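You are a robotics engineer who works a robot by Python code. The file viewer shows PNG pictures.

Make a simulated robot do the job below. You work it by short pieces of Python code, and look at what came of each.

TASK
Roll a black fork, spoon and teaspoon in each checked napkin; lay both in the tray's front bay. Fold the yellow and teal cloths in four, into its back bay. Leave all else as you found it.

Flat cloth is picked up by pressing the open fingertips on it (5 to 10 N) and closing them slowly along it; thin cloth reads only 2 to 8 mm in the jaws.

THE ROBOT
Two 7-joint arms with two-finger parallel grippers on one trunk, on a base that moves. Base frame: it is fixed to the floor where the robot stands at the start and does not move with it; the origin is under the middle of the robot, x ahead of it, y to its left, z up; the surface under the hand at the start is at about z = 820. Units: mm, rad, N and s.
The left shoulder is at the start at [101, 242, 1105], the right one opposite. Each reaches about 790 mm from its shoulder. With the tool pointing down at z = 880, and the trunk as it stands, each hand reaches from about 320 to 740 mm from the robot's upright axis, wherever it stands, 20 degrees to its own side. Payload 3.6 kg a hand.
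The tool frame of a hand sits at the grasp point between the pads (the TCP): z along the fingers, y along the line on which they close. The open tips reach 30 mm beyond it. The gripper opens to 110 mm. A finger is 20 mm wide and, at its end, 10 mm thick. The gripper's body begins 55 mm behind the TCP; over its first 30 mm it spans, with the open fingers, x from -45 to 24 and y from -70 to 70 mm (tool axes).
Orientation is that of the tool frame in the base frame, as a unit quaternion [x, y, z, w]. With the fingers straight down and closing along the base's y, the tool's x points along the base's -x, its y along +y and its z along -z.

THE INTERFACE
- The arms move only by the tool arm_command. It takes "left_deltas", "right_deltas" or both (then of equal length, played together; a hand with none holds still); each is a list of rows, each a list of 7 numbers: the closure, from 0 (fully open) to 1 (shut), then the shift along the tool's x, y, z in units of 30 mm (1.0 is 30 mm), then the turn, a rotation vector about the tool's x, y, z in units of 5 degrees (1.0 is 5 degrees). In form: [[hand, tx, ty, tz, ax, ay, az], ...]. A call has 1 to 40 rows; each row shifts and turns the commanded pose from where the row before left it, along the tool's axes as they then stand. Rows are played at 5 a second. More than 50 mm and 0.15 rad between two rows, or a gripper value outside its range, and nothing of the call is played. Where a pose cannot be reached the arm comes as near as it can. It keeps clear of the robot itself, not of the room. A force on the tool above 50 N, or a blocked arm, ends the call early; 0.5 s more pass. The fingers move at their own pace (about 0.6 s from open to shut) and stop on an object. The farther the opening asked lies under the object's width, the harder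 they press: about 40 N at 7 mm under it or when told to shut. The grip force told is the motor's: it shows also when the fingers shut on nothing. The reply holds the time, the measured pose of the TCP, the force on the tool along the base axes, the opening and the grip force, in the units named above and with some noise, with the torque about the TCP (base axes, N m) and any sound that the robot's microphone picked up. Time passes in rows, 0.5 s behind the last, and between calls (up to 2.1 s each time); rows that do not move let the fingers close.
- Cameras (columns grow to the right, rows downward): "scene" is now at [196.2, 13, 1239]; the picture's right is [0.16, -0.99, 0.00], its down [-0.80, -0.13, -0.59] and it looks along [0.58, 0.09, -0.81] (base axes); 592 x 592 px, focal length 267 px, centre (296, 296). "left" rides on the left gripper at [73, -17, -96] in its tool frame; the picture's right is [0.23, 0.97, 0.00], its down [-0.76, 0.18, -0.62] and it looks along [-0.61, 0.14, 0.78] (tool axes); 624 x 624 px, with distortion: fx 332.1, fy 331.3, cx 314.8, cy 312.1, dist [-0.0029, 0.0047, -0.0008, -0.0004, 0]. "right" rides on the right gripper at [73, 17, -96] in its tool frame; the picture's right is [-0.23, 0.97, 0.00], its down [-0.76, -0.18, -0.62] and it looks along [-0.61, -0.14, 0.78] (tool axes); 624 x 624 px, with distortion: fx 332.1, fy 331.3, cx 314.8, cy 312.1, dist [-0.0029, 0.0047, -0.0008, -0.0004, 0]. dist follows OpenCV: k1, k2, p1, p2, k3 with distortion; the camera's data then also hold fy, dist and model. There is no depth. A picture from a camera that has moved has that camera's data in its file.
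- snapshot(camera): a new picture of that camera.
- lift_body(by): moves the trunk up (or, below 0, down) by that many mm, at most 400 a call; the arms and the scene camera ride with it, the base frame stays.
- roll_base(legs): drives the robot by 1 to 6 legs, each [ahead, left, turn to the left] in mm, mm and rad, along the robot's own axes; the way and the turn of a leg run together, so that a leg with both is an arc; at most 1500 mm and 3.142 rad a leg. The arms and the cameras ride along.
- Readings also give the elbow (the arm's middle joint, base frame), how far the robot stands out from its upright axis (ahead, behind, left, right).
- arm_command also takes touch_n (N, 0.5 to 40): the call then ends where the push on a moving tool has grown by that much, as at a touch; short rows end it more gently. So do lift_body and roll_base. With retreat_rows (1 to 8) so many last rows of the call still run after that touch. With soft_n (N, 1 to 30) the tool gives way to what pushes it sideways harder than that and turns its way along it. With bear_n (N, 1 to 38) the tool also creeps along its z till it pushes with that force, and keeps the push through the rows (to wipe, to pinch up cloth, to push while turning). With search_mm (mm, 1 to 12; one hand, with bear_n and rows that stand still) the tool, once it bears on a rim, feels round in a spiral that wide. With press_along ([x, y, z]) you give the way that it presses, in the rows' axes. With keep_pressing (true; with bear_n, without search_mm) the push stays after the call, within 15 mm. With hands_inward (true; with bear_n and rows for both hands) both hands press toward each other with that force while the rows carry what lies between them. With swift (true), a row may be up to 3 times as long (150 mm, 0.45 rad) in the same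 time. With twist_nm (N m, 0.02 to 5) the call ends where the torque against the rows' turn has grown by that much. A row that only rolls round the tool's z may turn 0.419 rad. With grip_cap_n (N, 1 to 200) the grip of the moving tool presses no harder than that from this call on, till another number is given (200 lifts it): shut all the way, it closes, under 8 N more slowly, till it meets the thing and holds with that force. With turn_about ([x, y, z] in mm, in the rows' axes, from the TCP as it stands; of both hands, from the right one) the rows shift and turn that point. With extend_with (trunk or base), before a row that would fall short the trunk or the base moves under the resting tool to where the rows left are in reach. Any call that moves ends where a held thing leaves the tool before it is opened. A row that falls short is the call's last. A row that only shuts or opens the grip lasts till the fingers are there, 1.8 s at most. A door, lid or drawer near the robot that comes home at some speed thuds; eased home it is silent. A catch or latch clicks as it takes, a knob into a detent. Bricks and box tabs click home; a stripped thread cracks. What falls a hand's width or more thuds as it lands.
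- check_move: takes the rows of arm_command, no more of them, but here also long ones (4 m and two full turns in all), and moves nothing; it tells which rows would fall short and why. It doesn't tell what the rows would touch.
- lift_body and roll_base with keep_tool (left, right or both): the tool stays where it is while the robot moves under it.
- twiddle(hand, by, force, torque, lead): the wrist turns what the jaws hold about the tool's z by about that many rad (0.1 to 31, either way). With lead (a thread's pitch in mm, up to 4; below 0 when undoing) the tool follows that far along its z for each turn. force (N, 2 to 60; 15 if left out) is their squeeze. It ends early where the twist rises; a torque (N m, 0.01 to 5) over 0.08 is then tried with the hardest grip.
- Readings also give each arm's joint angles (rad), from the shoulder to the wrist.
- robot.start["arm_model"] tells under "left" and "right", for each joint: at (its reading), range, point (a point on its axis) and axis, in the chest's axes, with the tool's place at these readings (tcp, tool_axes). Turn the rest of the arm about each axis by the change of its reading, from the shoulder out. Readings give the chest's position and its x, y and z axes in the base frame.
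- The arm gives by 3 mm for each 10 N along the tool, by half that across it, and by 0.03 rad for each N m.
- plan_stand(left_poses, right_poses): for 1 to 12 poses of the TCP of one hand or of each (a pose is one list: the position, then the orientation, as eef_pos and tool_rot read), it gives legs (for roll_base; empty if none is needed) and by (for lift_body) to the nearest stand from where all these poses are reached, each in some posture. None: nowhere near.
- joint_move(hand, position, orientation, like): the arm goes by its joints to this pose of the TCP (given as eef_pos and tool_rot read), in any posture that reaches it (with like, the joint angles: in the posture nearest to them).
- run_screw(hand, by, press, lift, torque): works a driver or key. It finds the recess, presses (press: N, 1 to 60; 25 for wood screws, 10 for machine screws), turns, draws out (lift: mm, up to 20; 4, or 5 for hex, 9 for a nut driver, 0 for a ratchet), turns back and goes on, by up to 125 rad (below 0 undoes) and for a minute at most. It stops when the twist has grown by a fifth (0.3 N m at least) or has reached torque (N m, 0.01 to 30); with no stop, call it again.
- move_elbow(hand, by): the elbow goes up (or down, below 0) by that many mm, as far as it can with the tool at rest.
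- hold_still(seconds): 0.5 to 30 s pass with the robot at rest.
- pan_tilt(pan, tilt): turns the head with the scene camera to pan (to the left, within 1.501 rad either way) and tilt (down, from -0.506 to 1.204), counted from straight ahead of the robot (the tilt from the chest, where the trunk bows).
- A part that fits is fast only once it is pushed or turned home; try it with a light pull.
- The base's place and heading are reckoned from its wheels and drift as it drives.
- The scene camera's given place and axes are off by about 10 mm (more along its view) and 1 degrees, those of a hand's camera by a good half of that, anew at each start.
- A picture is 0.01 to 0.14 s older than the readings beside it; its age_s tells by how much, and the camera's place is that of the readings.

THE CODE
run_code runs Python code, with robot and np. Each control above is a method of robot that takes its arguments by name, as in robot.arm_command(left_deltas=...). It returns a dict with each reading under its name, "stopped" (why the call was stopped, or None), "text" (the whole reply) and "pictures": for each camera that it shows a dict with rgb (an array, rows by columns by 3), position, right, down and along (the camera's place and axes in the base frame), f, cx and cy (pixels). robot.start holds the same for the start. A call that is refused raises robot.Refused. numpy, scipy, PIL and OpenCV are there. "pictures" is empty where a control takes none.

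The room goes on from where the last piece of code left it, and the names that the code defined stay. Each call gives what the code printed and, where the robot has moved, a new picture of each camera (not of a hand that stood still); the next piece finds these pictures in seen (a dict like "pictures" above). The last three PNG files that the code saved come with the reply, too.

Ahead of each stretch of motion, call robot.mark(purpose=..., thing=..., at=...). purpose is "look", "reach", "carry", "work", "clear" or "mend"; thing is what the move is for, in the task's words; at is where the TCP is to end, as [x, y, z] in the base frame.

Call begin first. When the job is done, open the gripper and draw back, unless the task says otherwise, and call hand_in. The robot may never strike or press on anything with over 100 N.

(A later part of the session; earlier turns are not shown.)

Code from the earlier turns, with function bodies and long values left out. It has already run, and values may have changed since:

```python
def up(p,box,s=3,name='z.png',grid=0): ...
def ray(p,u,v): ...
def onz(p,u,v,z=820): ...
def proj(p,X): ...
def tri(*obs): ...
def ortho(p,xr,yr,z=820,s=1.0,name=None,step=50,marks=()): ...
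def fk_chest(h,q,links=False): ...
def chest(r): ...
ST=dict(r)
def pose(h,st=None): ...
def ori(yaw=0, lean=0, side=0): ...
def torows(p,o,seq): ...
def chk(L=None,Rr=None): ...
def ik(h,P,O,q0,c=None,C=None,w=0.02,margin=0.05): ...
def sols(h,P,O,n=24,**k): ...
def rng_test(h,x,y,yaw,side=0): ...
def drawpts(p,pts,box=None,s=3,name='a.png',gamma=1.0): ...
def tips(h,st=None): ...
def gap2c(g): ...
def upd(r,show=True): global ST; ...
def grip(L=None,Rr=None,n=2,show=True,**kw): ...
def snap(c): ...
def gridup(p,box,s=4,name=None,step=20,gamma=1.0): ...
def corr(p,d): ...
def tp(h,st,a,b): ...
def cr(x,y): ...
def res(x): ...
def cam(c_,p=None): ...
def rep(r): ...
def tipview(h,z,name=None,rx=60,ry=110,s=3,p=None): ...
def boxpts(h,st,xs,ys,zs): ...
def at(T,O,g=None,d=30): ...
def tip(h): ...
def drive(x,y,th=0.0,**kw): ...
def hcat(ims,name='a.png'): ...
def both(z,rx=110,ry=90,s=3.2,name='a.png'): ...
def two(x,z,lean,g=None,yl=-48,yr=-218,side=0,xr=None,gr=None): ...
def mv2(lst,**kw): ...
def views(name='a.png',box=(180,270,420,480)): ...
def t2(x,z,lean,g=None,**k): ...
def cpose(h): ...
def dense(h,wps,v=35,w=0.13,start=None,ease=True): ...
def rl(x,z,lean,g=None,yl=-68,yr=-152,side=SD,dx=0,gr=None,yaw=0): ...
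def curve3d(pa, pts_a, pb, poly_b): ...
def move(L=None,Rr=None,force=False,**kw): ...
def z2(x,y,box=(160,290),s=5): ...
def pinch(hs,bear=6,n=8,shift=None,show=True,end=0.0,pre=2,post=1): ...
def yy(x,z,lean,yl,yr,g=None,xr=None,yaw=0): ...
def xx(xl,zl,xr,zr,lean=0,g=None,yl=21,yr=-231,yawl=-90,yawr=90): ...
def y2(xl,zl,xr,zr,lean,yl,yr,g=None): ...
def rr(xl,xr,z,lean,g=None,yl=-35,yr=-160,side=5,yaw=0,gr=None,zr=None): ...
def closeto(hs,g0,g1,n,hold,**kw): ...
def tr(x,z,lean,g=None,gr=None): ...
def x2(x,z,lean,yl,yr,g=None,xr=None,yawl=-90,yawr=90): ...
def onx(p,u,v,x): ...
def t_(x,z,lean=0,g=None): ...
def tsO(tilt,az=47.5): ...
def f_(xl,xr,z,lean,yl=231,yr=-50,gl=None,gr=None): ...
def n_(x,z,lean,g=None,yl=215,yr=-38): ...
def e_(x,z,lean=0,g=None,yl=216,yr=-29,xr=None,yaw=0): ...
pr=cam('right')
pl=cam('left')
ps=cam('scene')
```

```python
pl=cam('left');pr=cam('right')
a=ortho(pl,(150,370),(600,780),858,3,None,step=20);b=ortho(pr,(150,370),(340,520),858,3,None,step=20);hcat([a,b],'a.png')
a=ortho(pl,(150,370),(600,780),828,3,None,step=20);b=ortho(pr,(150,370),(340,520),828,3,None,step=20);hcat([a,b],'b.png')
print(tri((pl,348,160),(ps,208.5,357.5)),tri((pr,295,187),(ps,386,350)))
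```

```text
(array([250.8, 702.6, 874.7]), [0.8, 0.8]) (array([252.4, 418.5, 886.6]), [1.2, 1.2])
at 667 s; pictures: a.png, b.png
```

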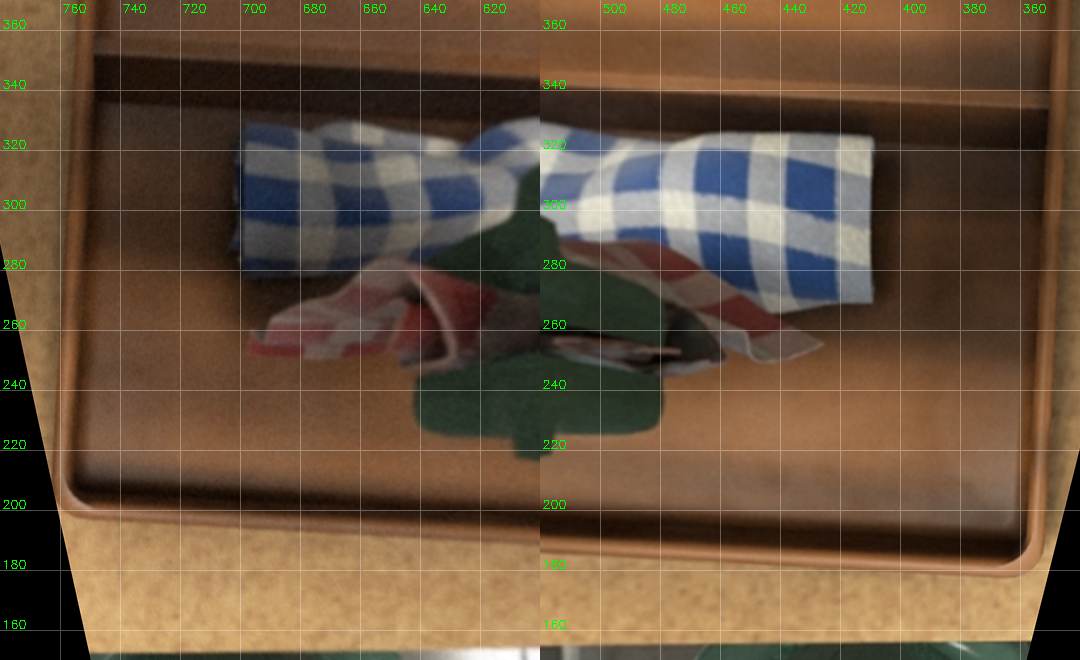

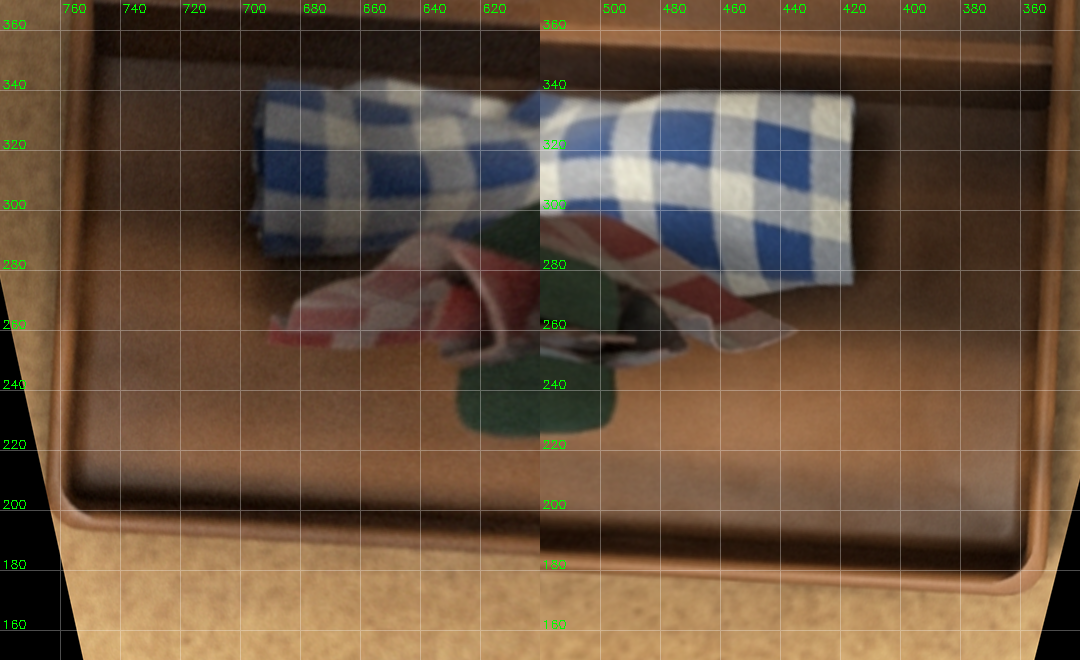

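```python
def w_(d,z,lean=0,g=None,dz=0): return rr(203+d,191+d,z,lean,g,yl=680.5,yr=433.8,side=0,yaw=-2.8,zr=z-dz)
lst=[w_(0,958,-4),w_(-28,940,-8),w_(-30,912,-9,None,4),w_(-8,897,-7,None,4),w_(30,890,-2,None,3),w_(58,884,0,None,2)]
mv2(lst,v=17,hold=1)
ps=cam('scene');up(ps,(150,290,450,440),4.5,'c.png')
pr=cam('right');pl=cam('left');hcat([drawpts(pl,[],(100,40,540,420),1.9,None,0.7),drawpts(pr,[],(100,40,540,420),1.9,None,0.7)],'b.png')
```

```text
t=670.4 stopped=None
 l [261.6, 679.2, 914.4] F[-0.5, -1.3, 0.1] gap 9.0 grip 27.0
 r [249.0, 432.8, 911.6] F[0.1, 1.2, -1.0] gap 3.5 grip 39.9
at 670 s; pictures: scene, right, left, c.png, b.png
```

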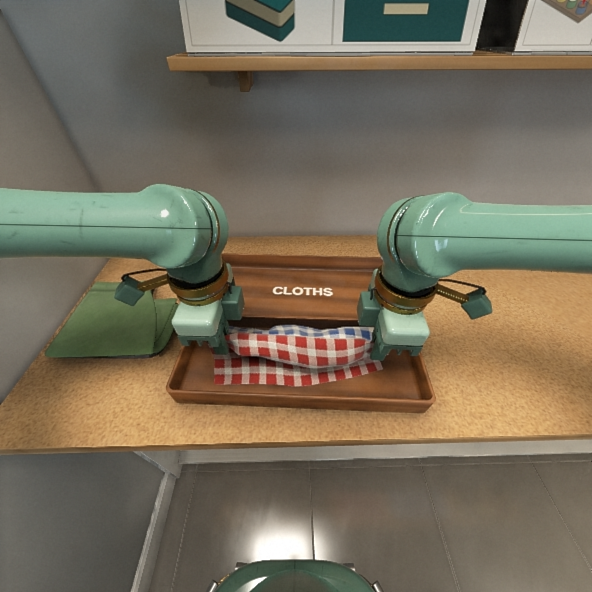

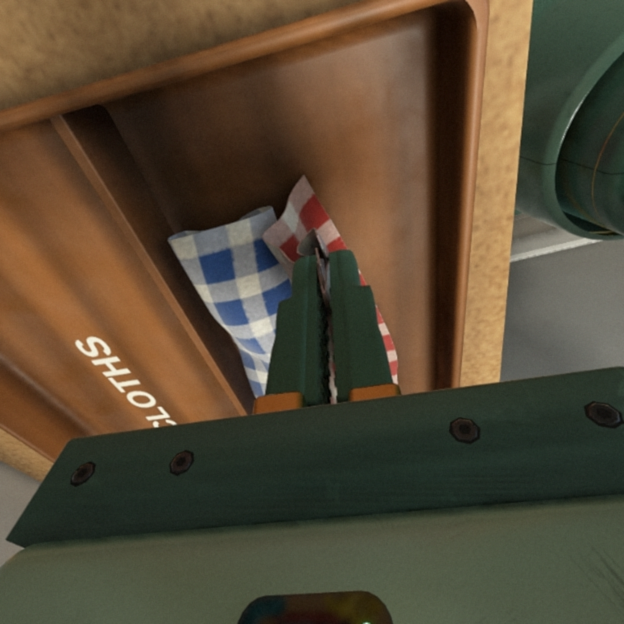

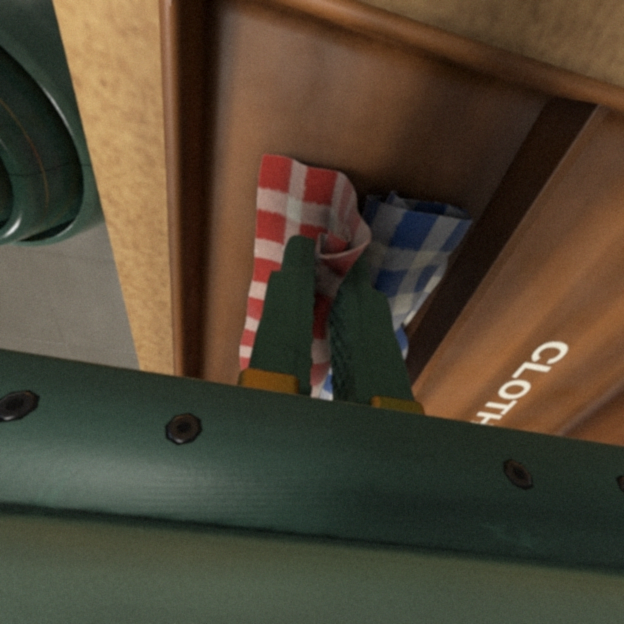

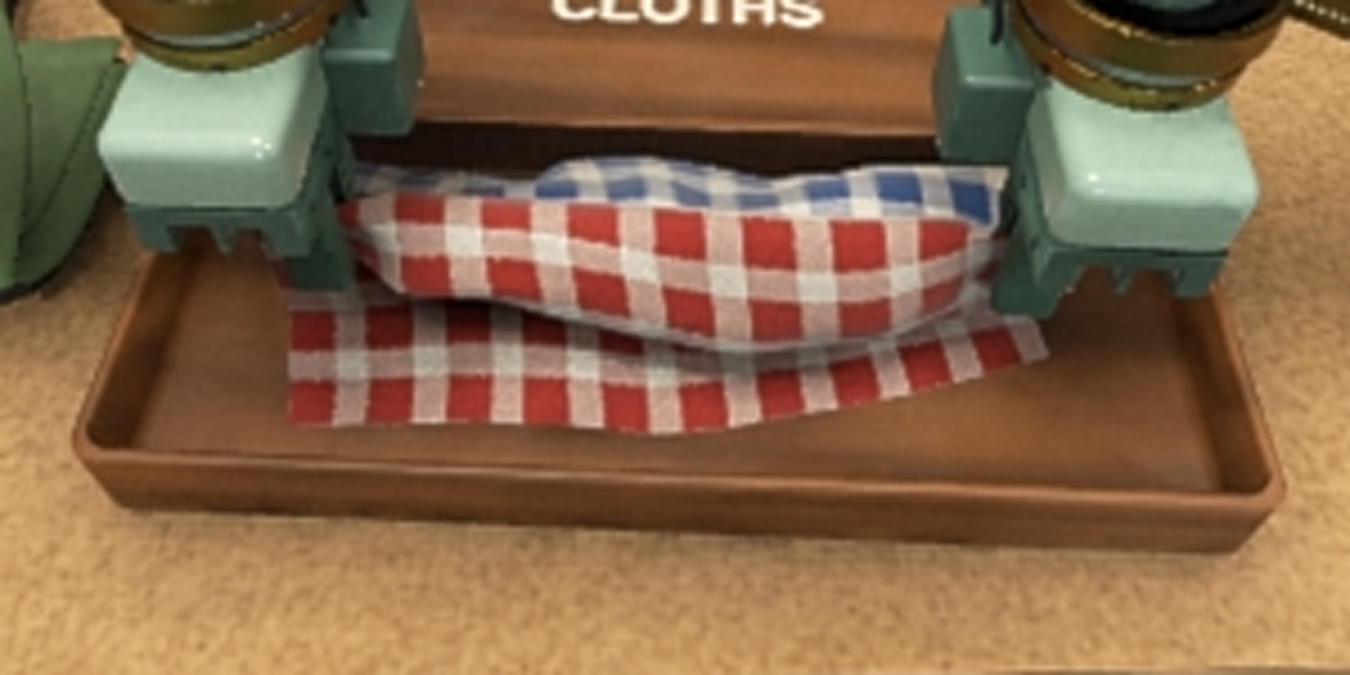

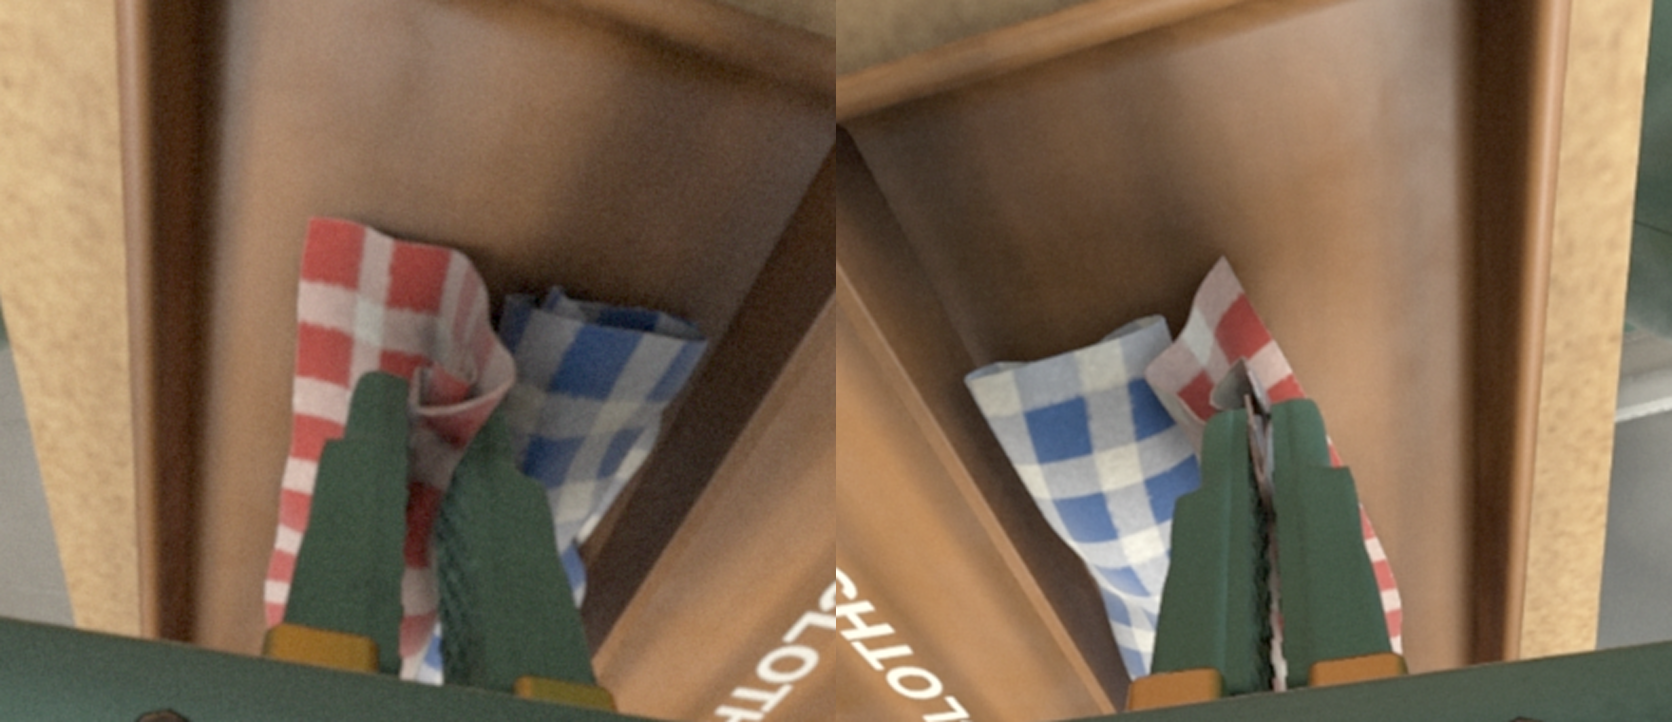

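```python
mv2([w_(53,862,2),w_(47,843,5),w_(44,831,7)],v=8,hold=2,touch_n=5)
ps=cam('scene');up(ps,(150,290,450,440),4.5,'c.png')
pr=cam('right');pl=cam('left');hcat([drawpts(pl,[],(100,40,540,420),1.9,None,0.7),drawpts(pr,[],(100,40,540,420),1.9,None,0.7)],'b.png')
```

```text
t=673.4 stopped=stopped in row 9 (right hand): the force on the tool changed by as much as was asked; the commanded pose now lies on the row's line, as far along as the tool got
 l [244.0, 680.7, 863.3] F[-0.3, -0.6, 0.5] gap 8.7 grip 27.0
 r [231.8, 435.8, 865.6] F[0.4, 0.1, 1.7] gap 3.5 grip 39.5
at 673 s; pictures: scene, right, left, c.png, b.png
```

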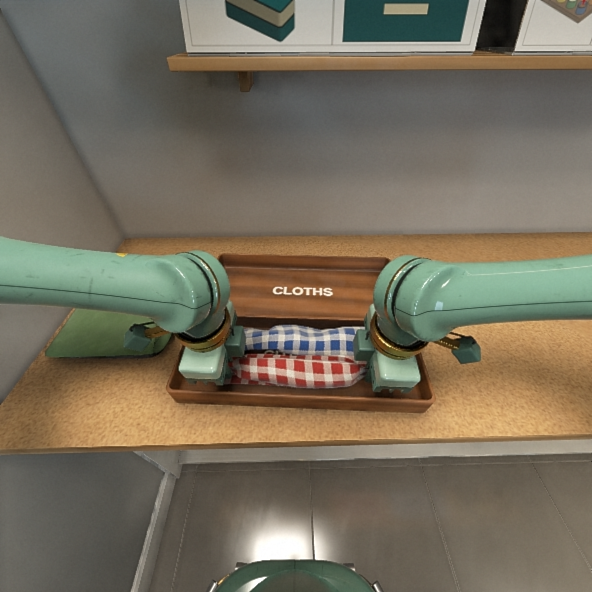

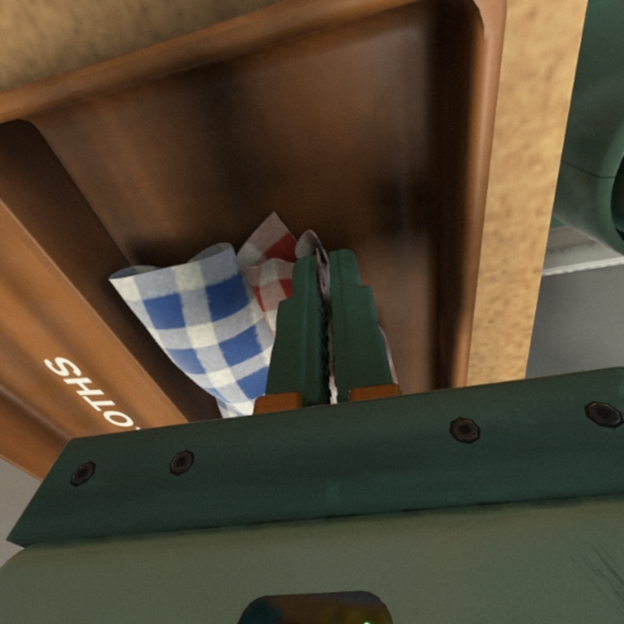

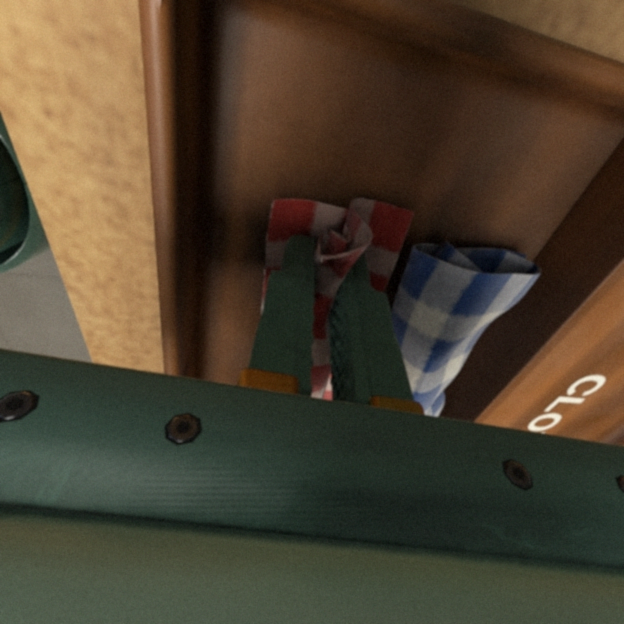

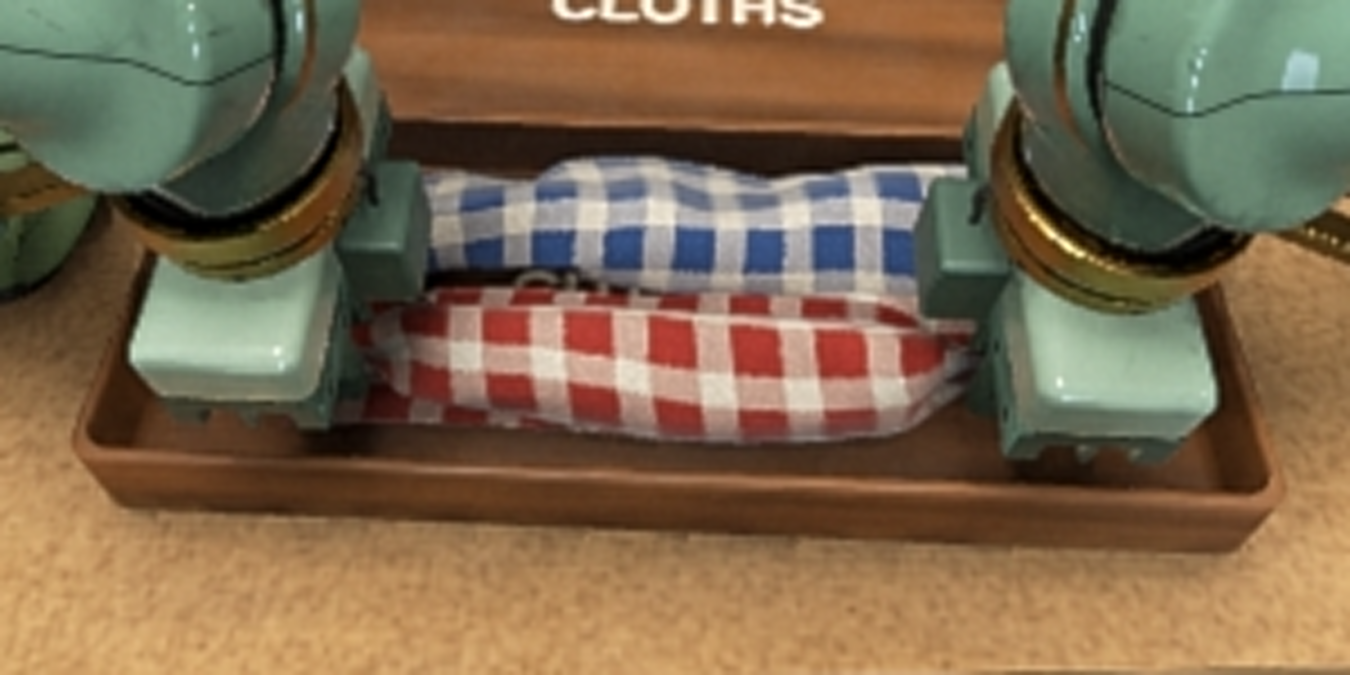

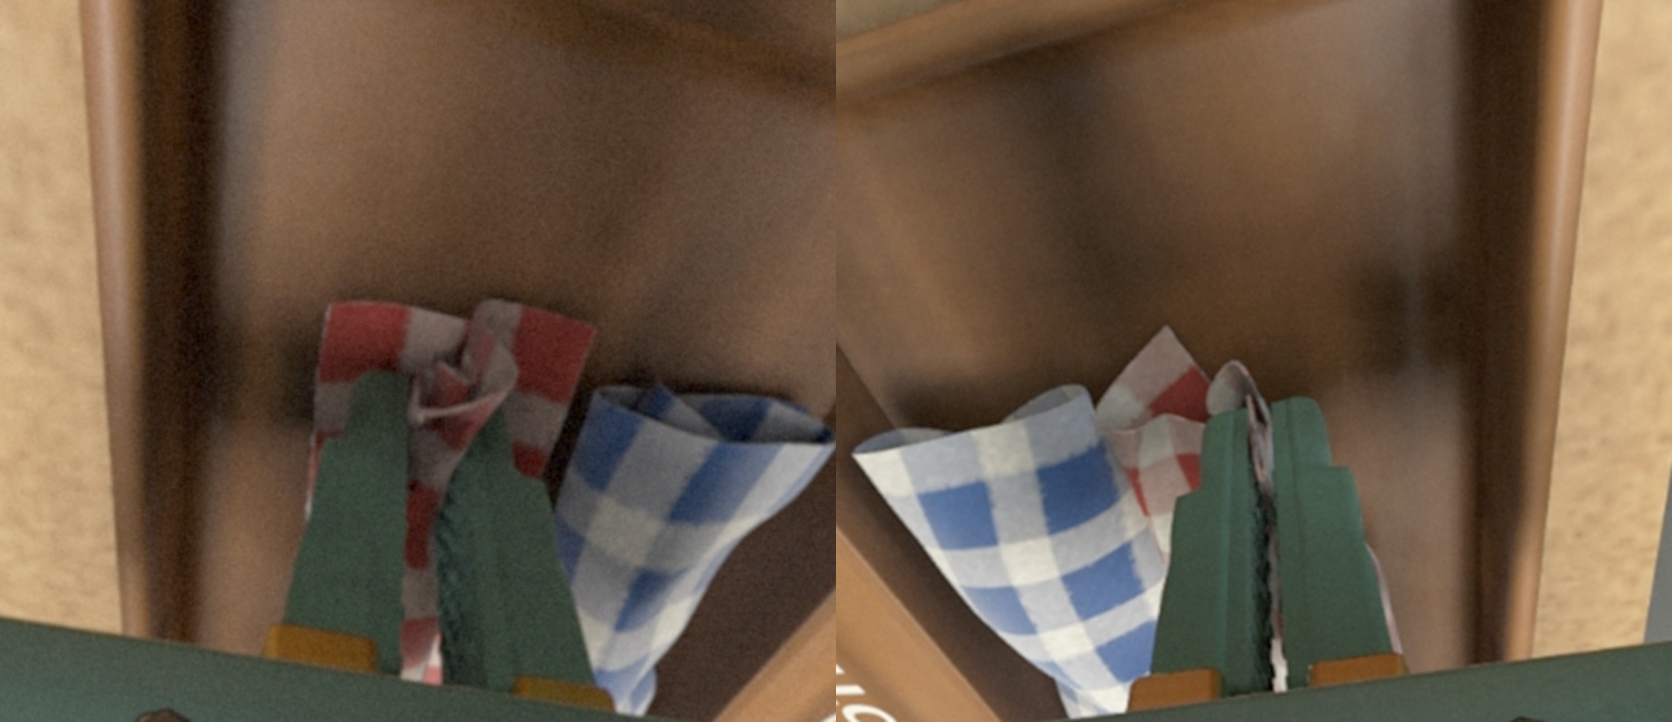

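```python
robot.mark(purpose='clear',thing='red napkin roll',at=[260,557,975])
closeto(['left','right'],0,28,4,2)
mv2([rr(246,234,850,5,30,yl=686,yr=430,side=0,yaw=-2.8),rr(246,234,895,2,36,yl=700,yr=415,side=0,yaw=-2.8),rr(260,250,945,0,44,yl=730,yr=385,side=0,yaw=0)],v=18,hold=1)
ps=cam('scene');up(ps,(150,290,450,440),4.5,'c.png')
pr=cam('right');pl=cam('left');hcat([drawpts(pl,[],(100,100,540,420),1.9,None,0.7),drawpts(pr,[],(100,100,540,420),1.9,None,0.7)],'b.png')
```

```text
t=675.4 stopped=None
 l [243.8, 680.8, 862.8] F[-0.5, 0.2, 0.3] gap 27.8 grip 0.1
 r [232.1, 435.6, 864.8] F[0.5, -0.6, 0.0] gap 27.8 grip 0.0
t=678.3 stopped=None
 l [260.1, 727.8, 976.0] F[-0.2, 0.3, 0.1] gap 42.6 grip 0.2
 r [249.8, 384.6, 974.5] F[0.1, -0.4, 0.0] gap 42.9 grip 0.0
  the left forearm leant on something, up to 19 N
at 678 s; pictures: scene, right, left, c.png, b.png
```

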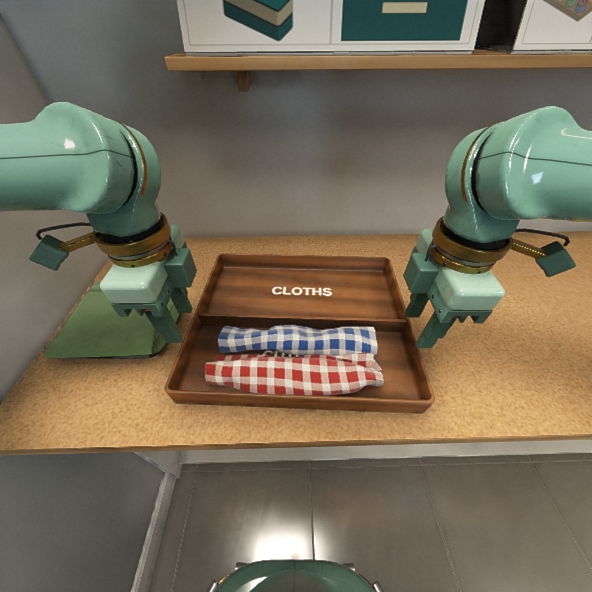

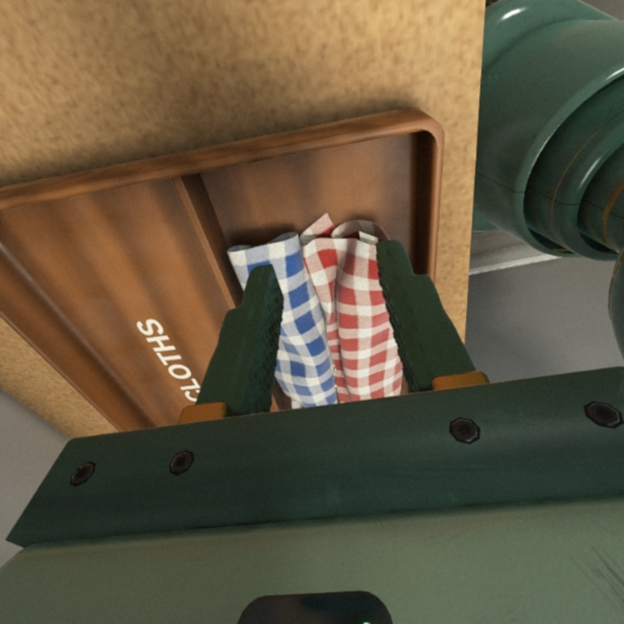

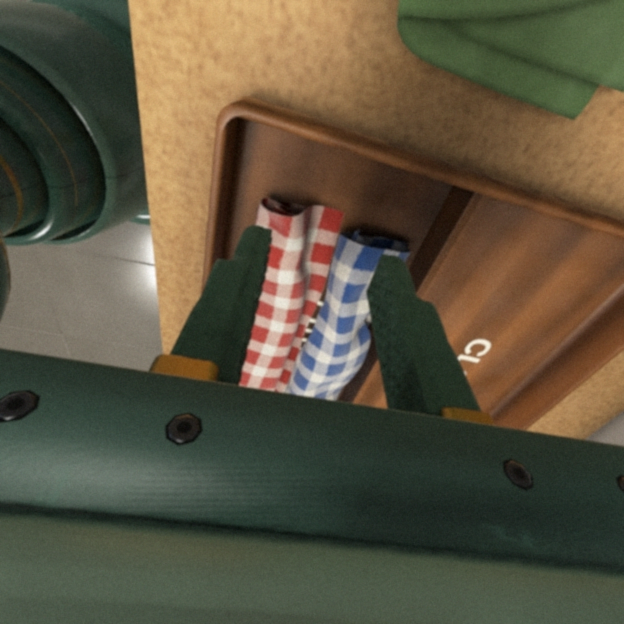

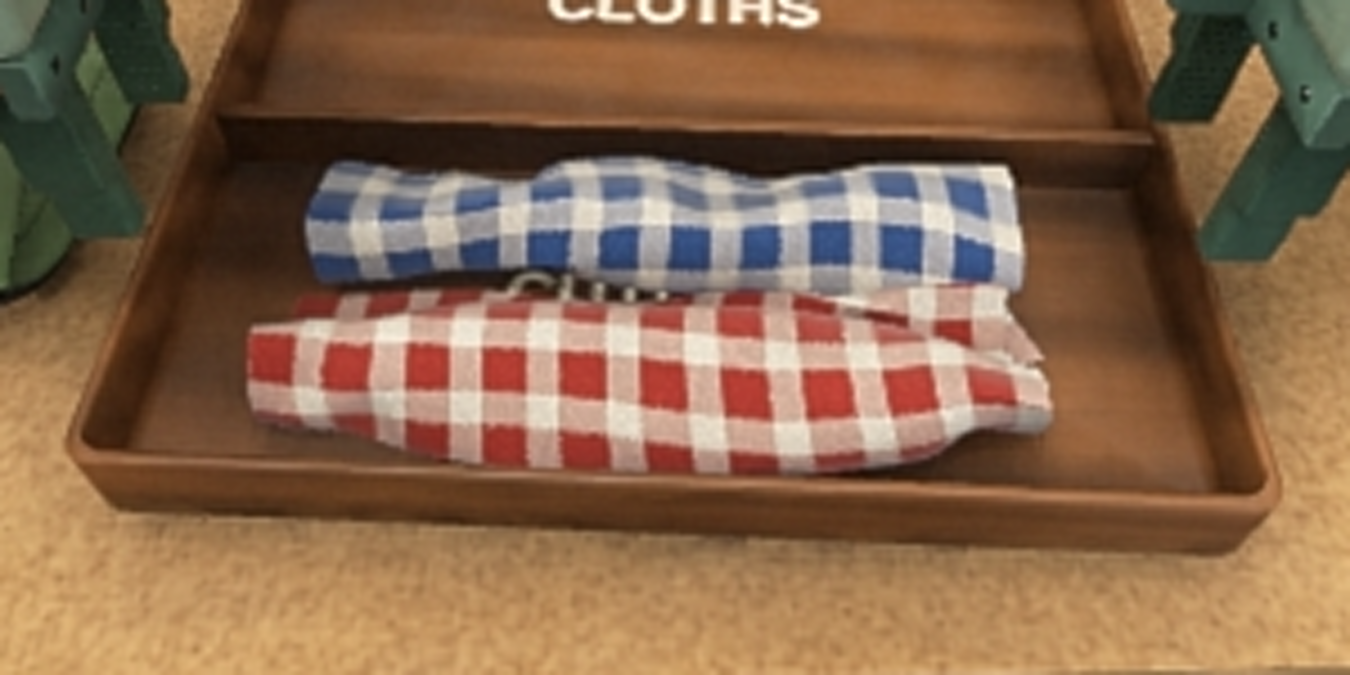

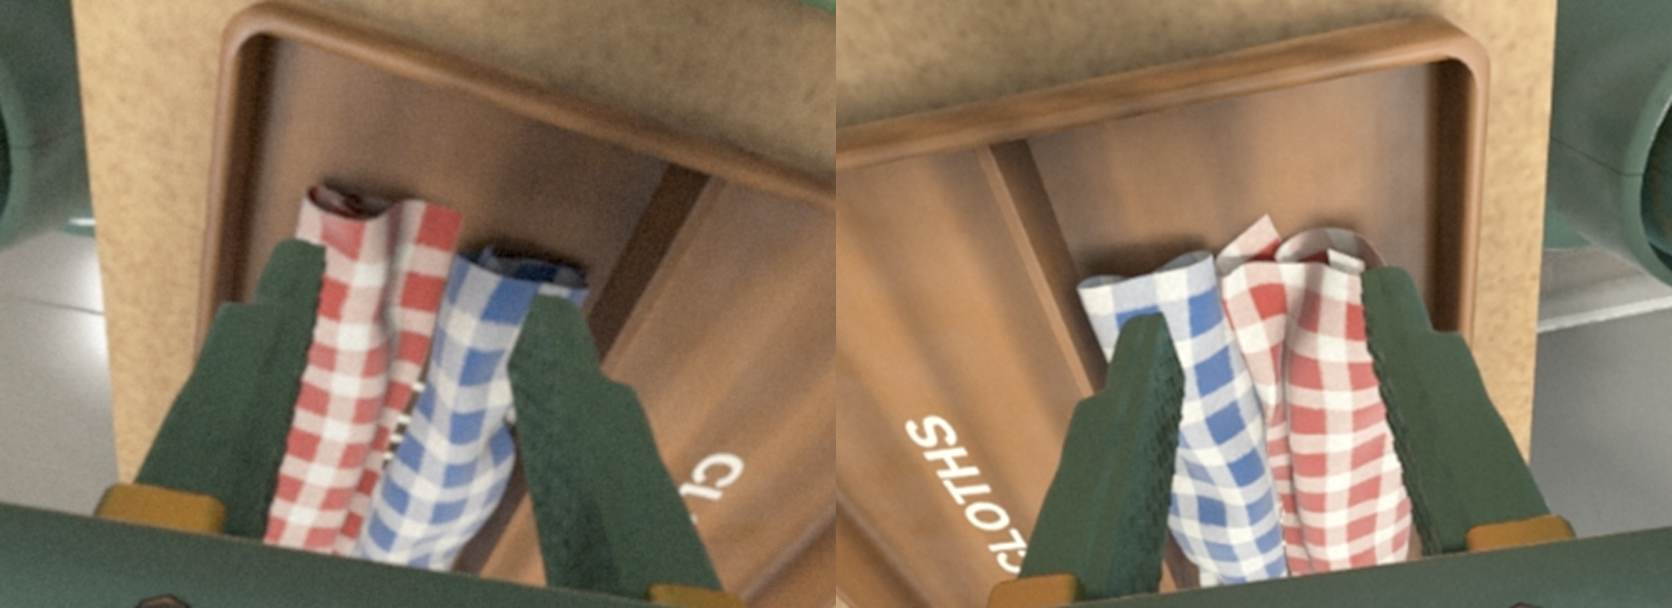

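```python
print(ST['left_elbow'],ST['stands out'],ST['robot x, y, heading'])
a=ortho(ps,(170,360),(380,740),835,3.6,'a.png',step=20)
hcat([drawpts(pl,[],(230,170,430,400),4,None,0.6),drawpts(pr,[],(210,180,430,410),4,None,0.7)],'b.png')
TRAY2=ps
```

```text
[156.8, 1001.1, 1175.0] [500.0, 310.0, 500.0, 520.0] [-184.7, 574.4, -0.015]
at 678 s; pictures: a.png, b.png
```

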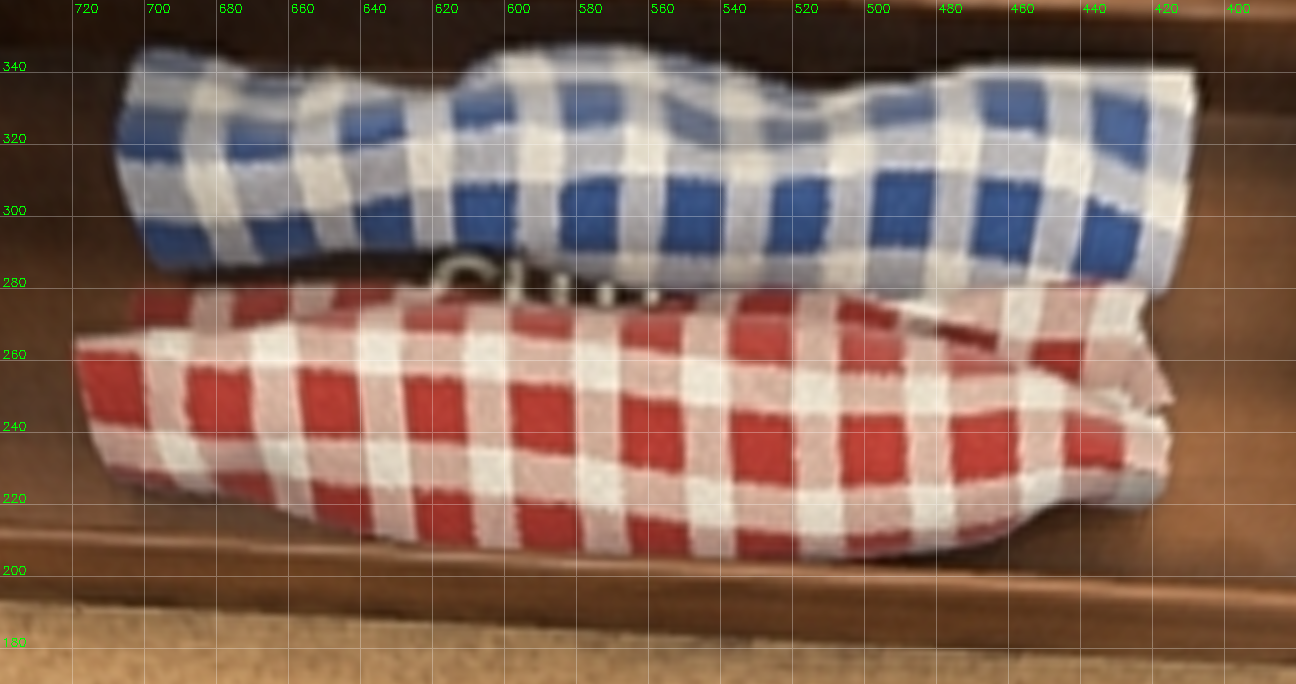

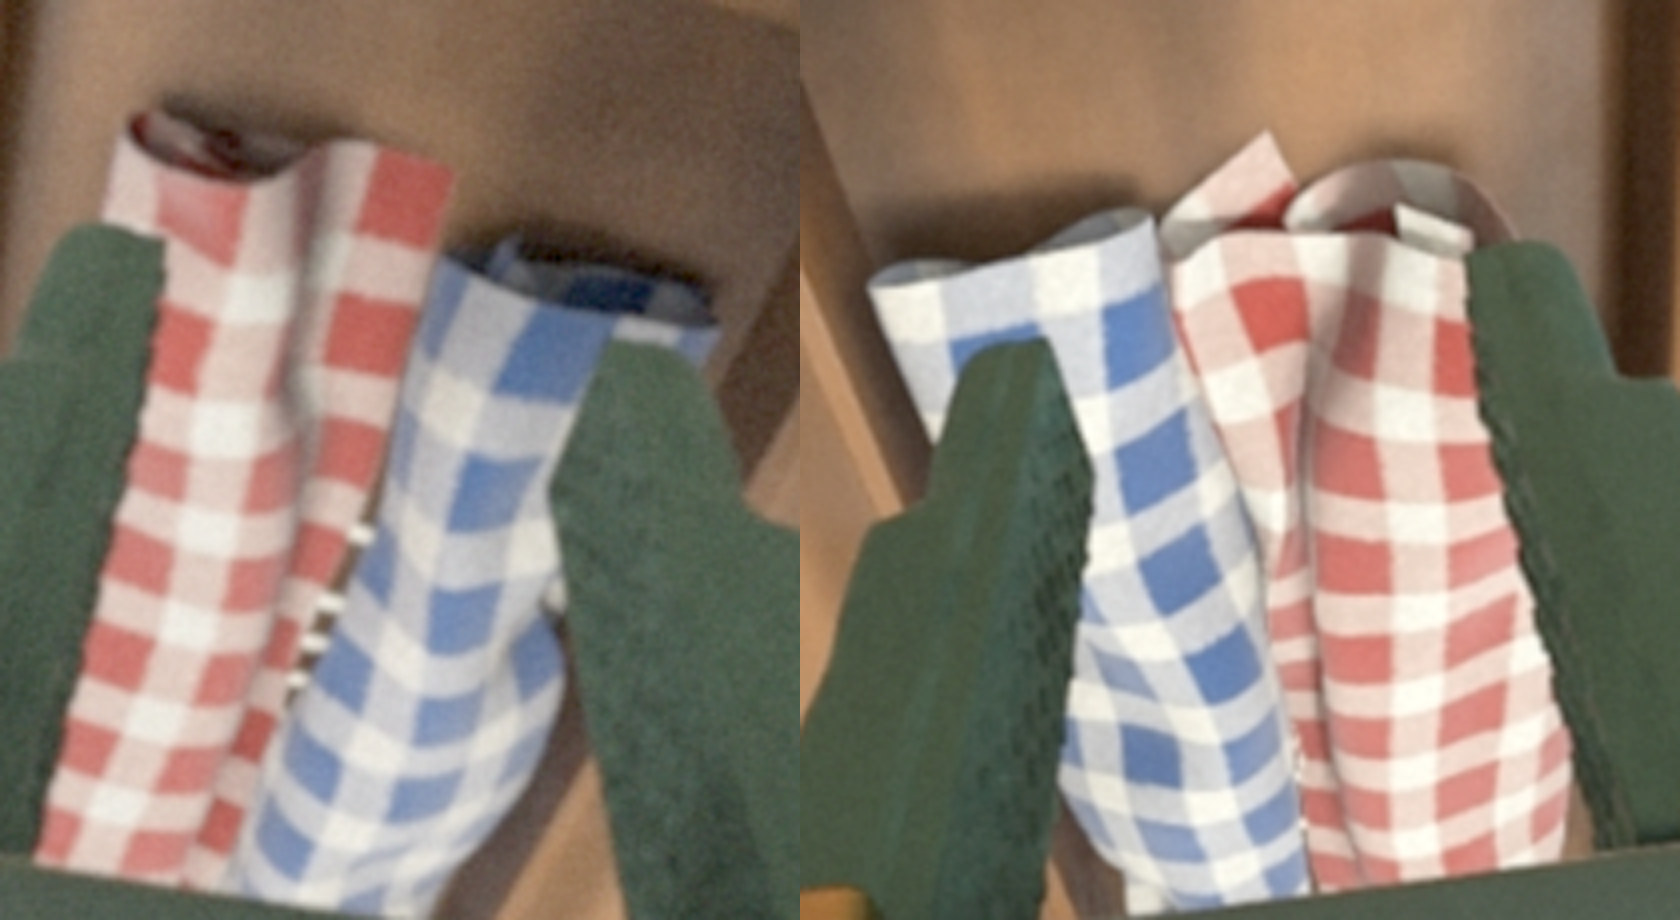

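```python
robot.mark(purpose='reach',thing='yellow cloth',at=[260,-200,975])
r=drive(-178,-372,0.0)
ps=cam('scene');up(ps,(0,150,592,480),2.6,'c.png')
ortho(ps,(130,700),(-640,-200),830,2.4,'a.png',step=20)
print(tip('left'),tip('right'))
```

```text
t=683.5 stopped=None
 l [269.4, -188.5, 975.5] F[-0.2, 0.2, 0.3] gap 42.6 grip 0.1
 r [259.6, -532.2, 975.2] F[0.1, -0.7, -0.3] gap 42.9 grip 0.1
  the left forearm leant on something, up to 17 N
[-175.0, -346.8, -0.014]
[ 269.56972956 -188.49975993  945.50048014] [ 259.76948813 -532.03003173  945.20096027]
at 684 s; pictures: scene, right, left, c.png, a.png
```

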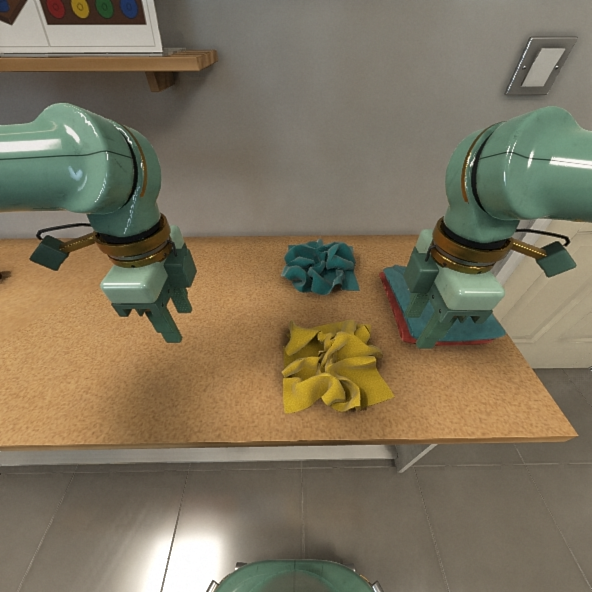

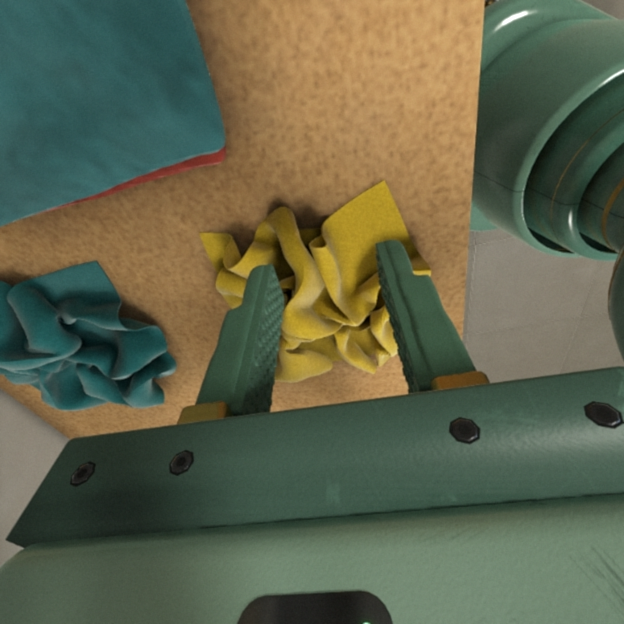

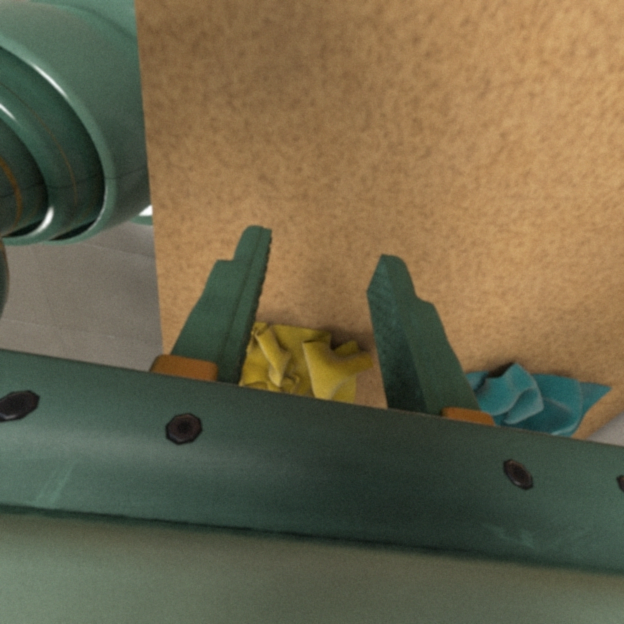

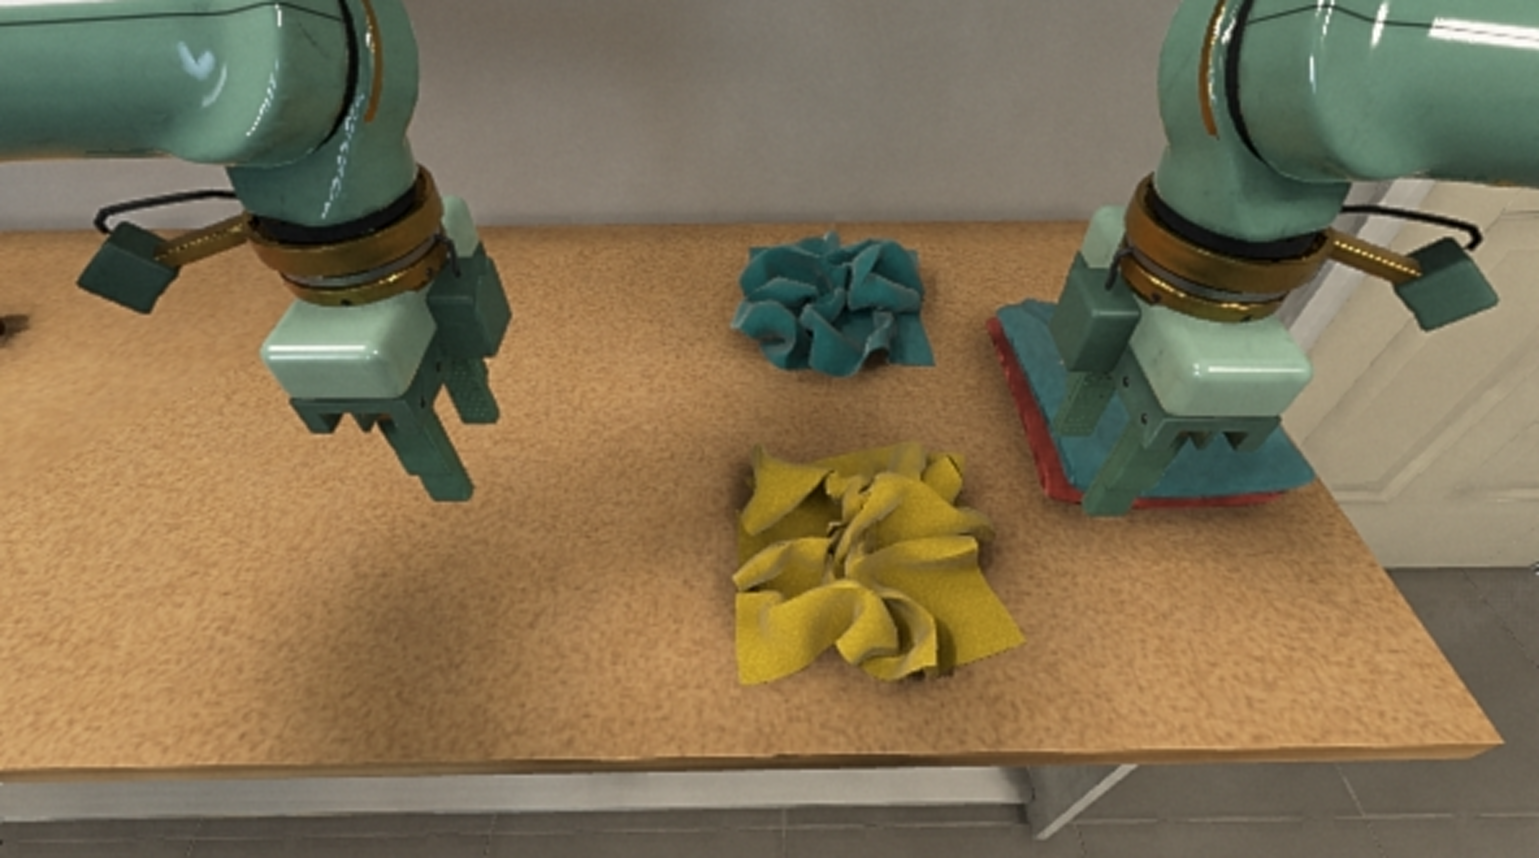

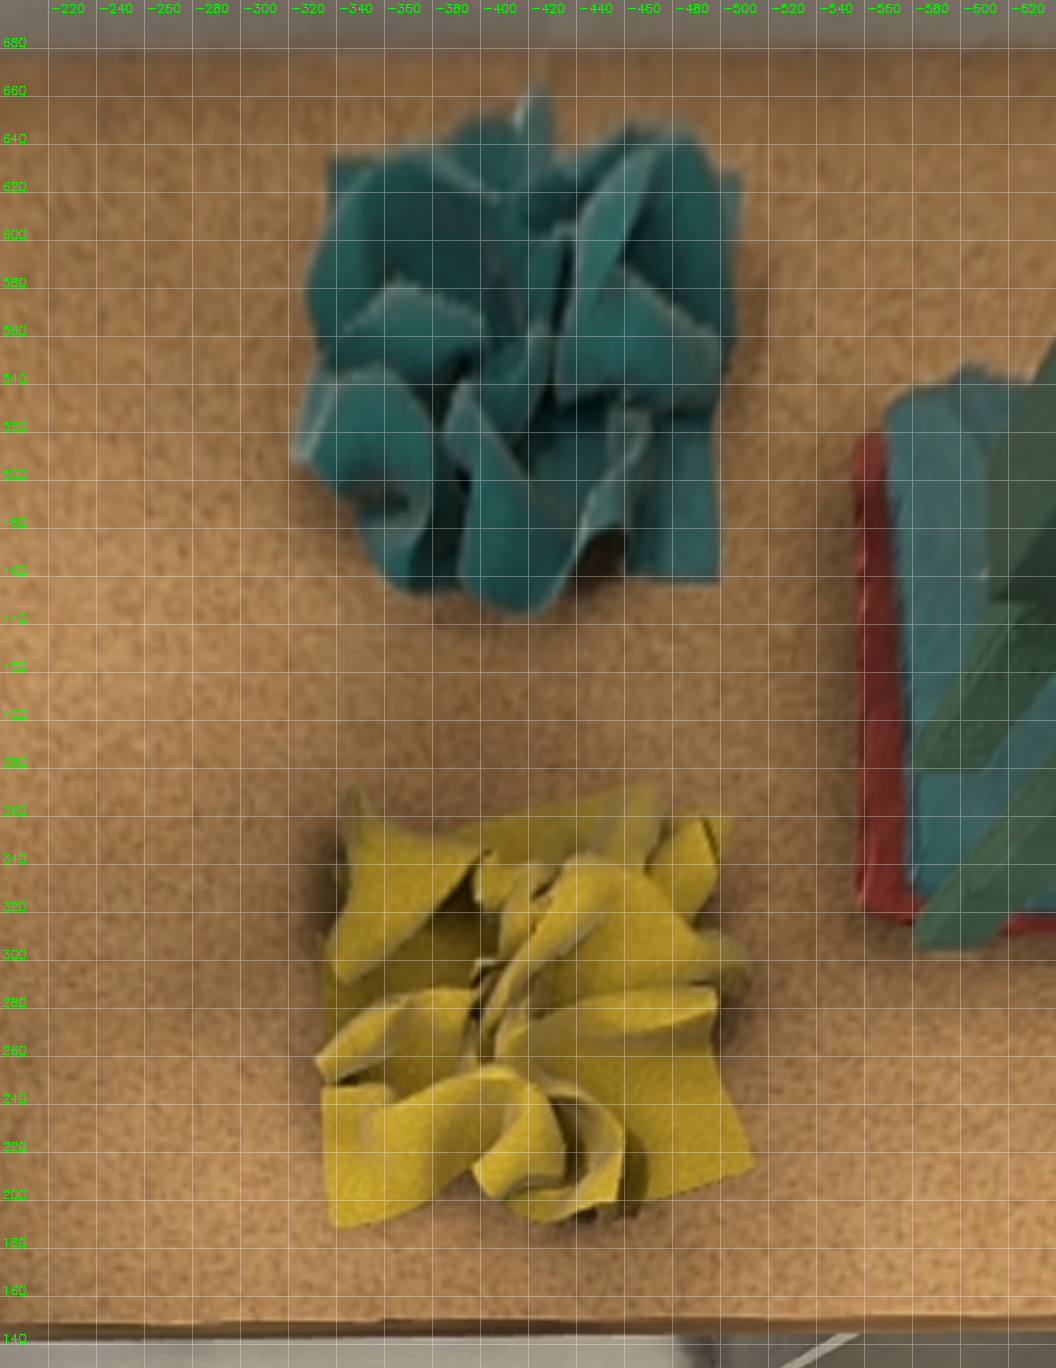

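```python
robot.mark(purpose='reach',thing='yellow cloth',at=[222,-424,895])
L=[at([230,-300,915],ori(-88,0),42),at([212,-349,872],ori(-86,0),40)]
Rr=[at([245,-505,915],ori(102,0),42),at([232,-497,872],ori(110,0),40)]
move(L,Rr,v=26,hold=1)
both(821,rx=80,ry=80,s=4.5,name='b.png')
```

```text
t=686.4 stopped=None
 l [211.1, -348.7, 901.8] F[0.0, 0.0, 0.1] gap 39.4 grip 0.1
 r [232.5, -498.8, 902.2] F[0.2, -0.4, 0.2] gap 39.7 grip 0.1
at 686 s; pictures: scene, right, left, b.png
```

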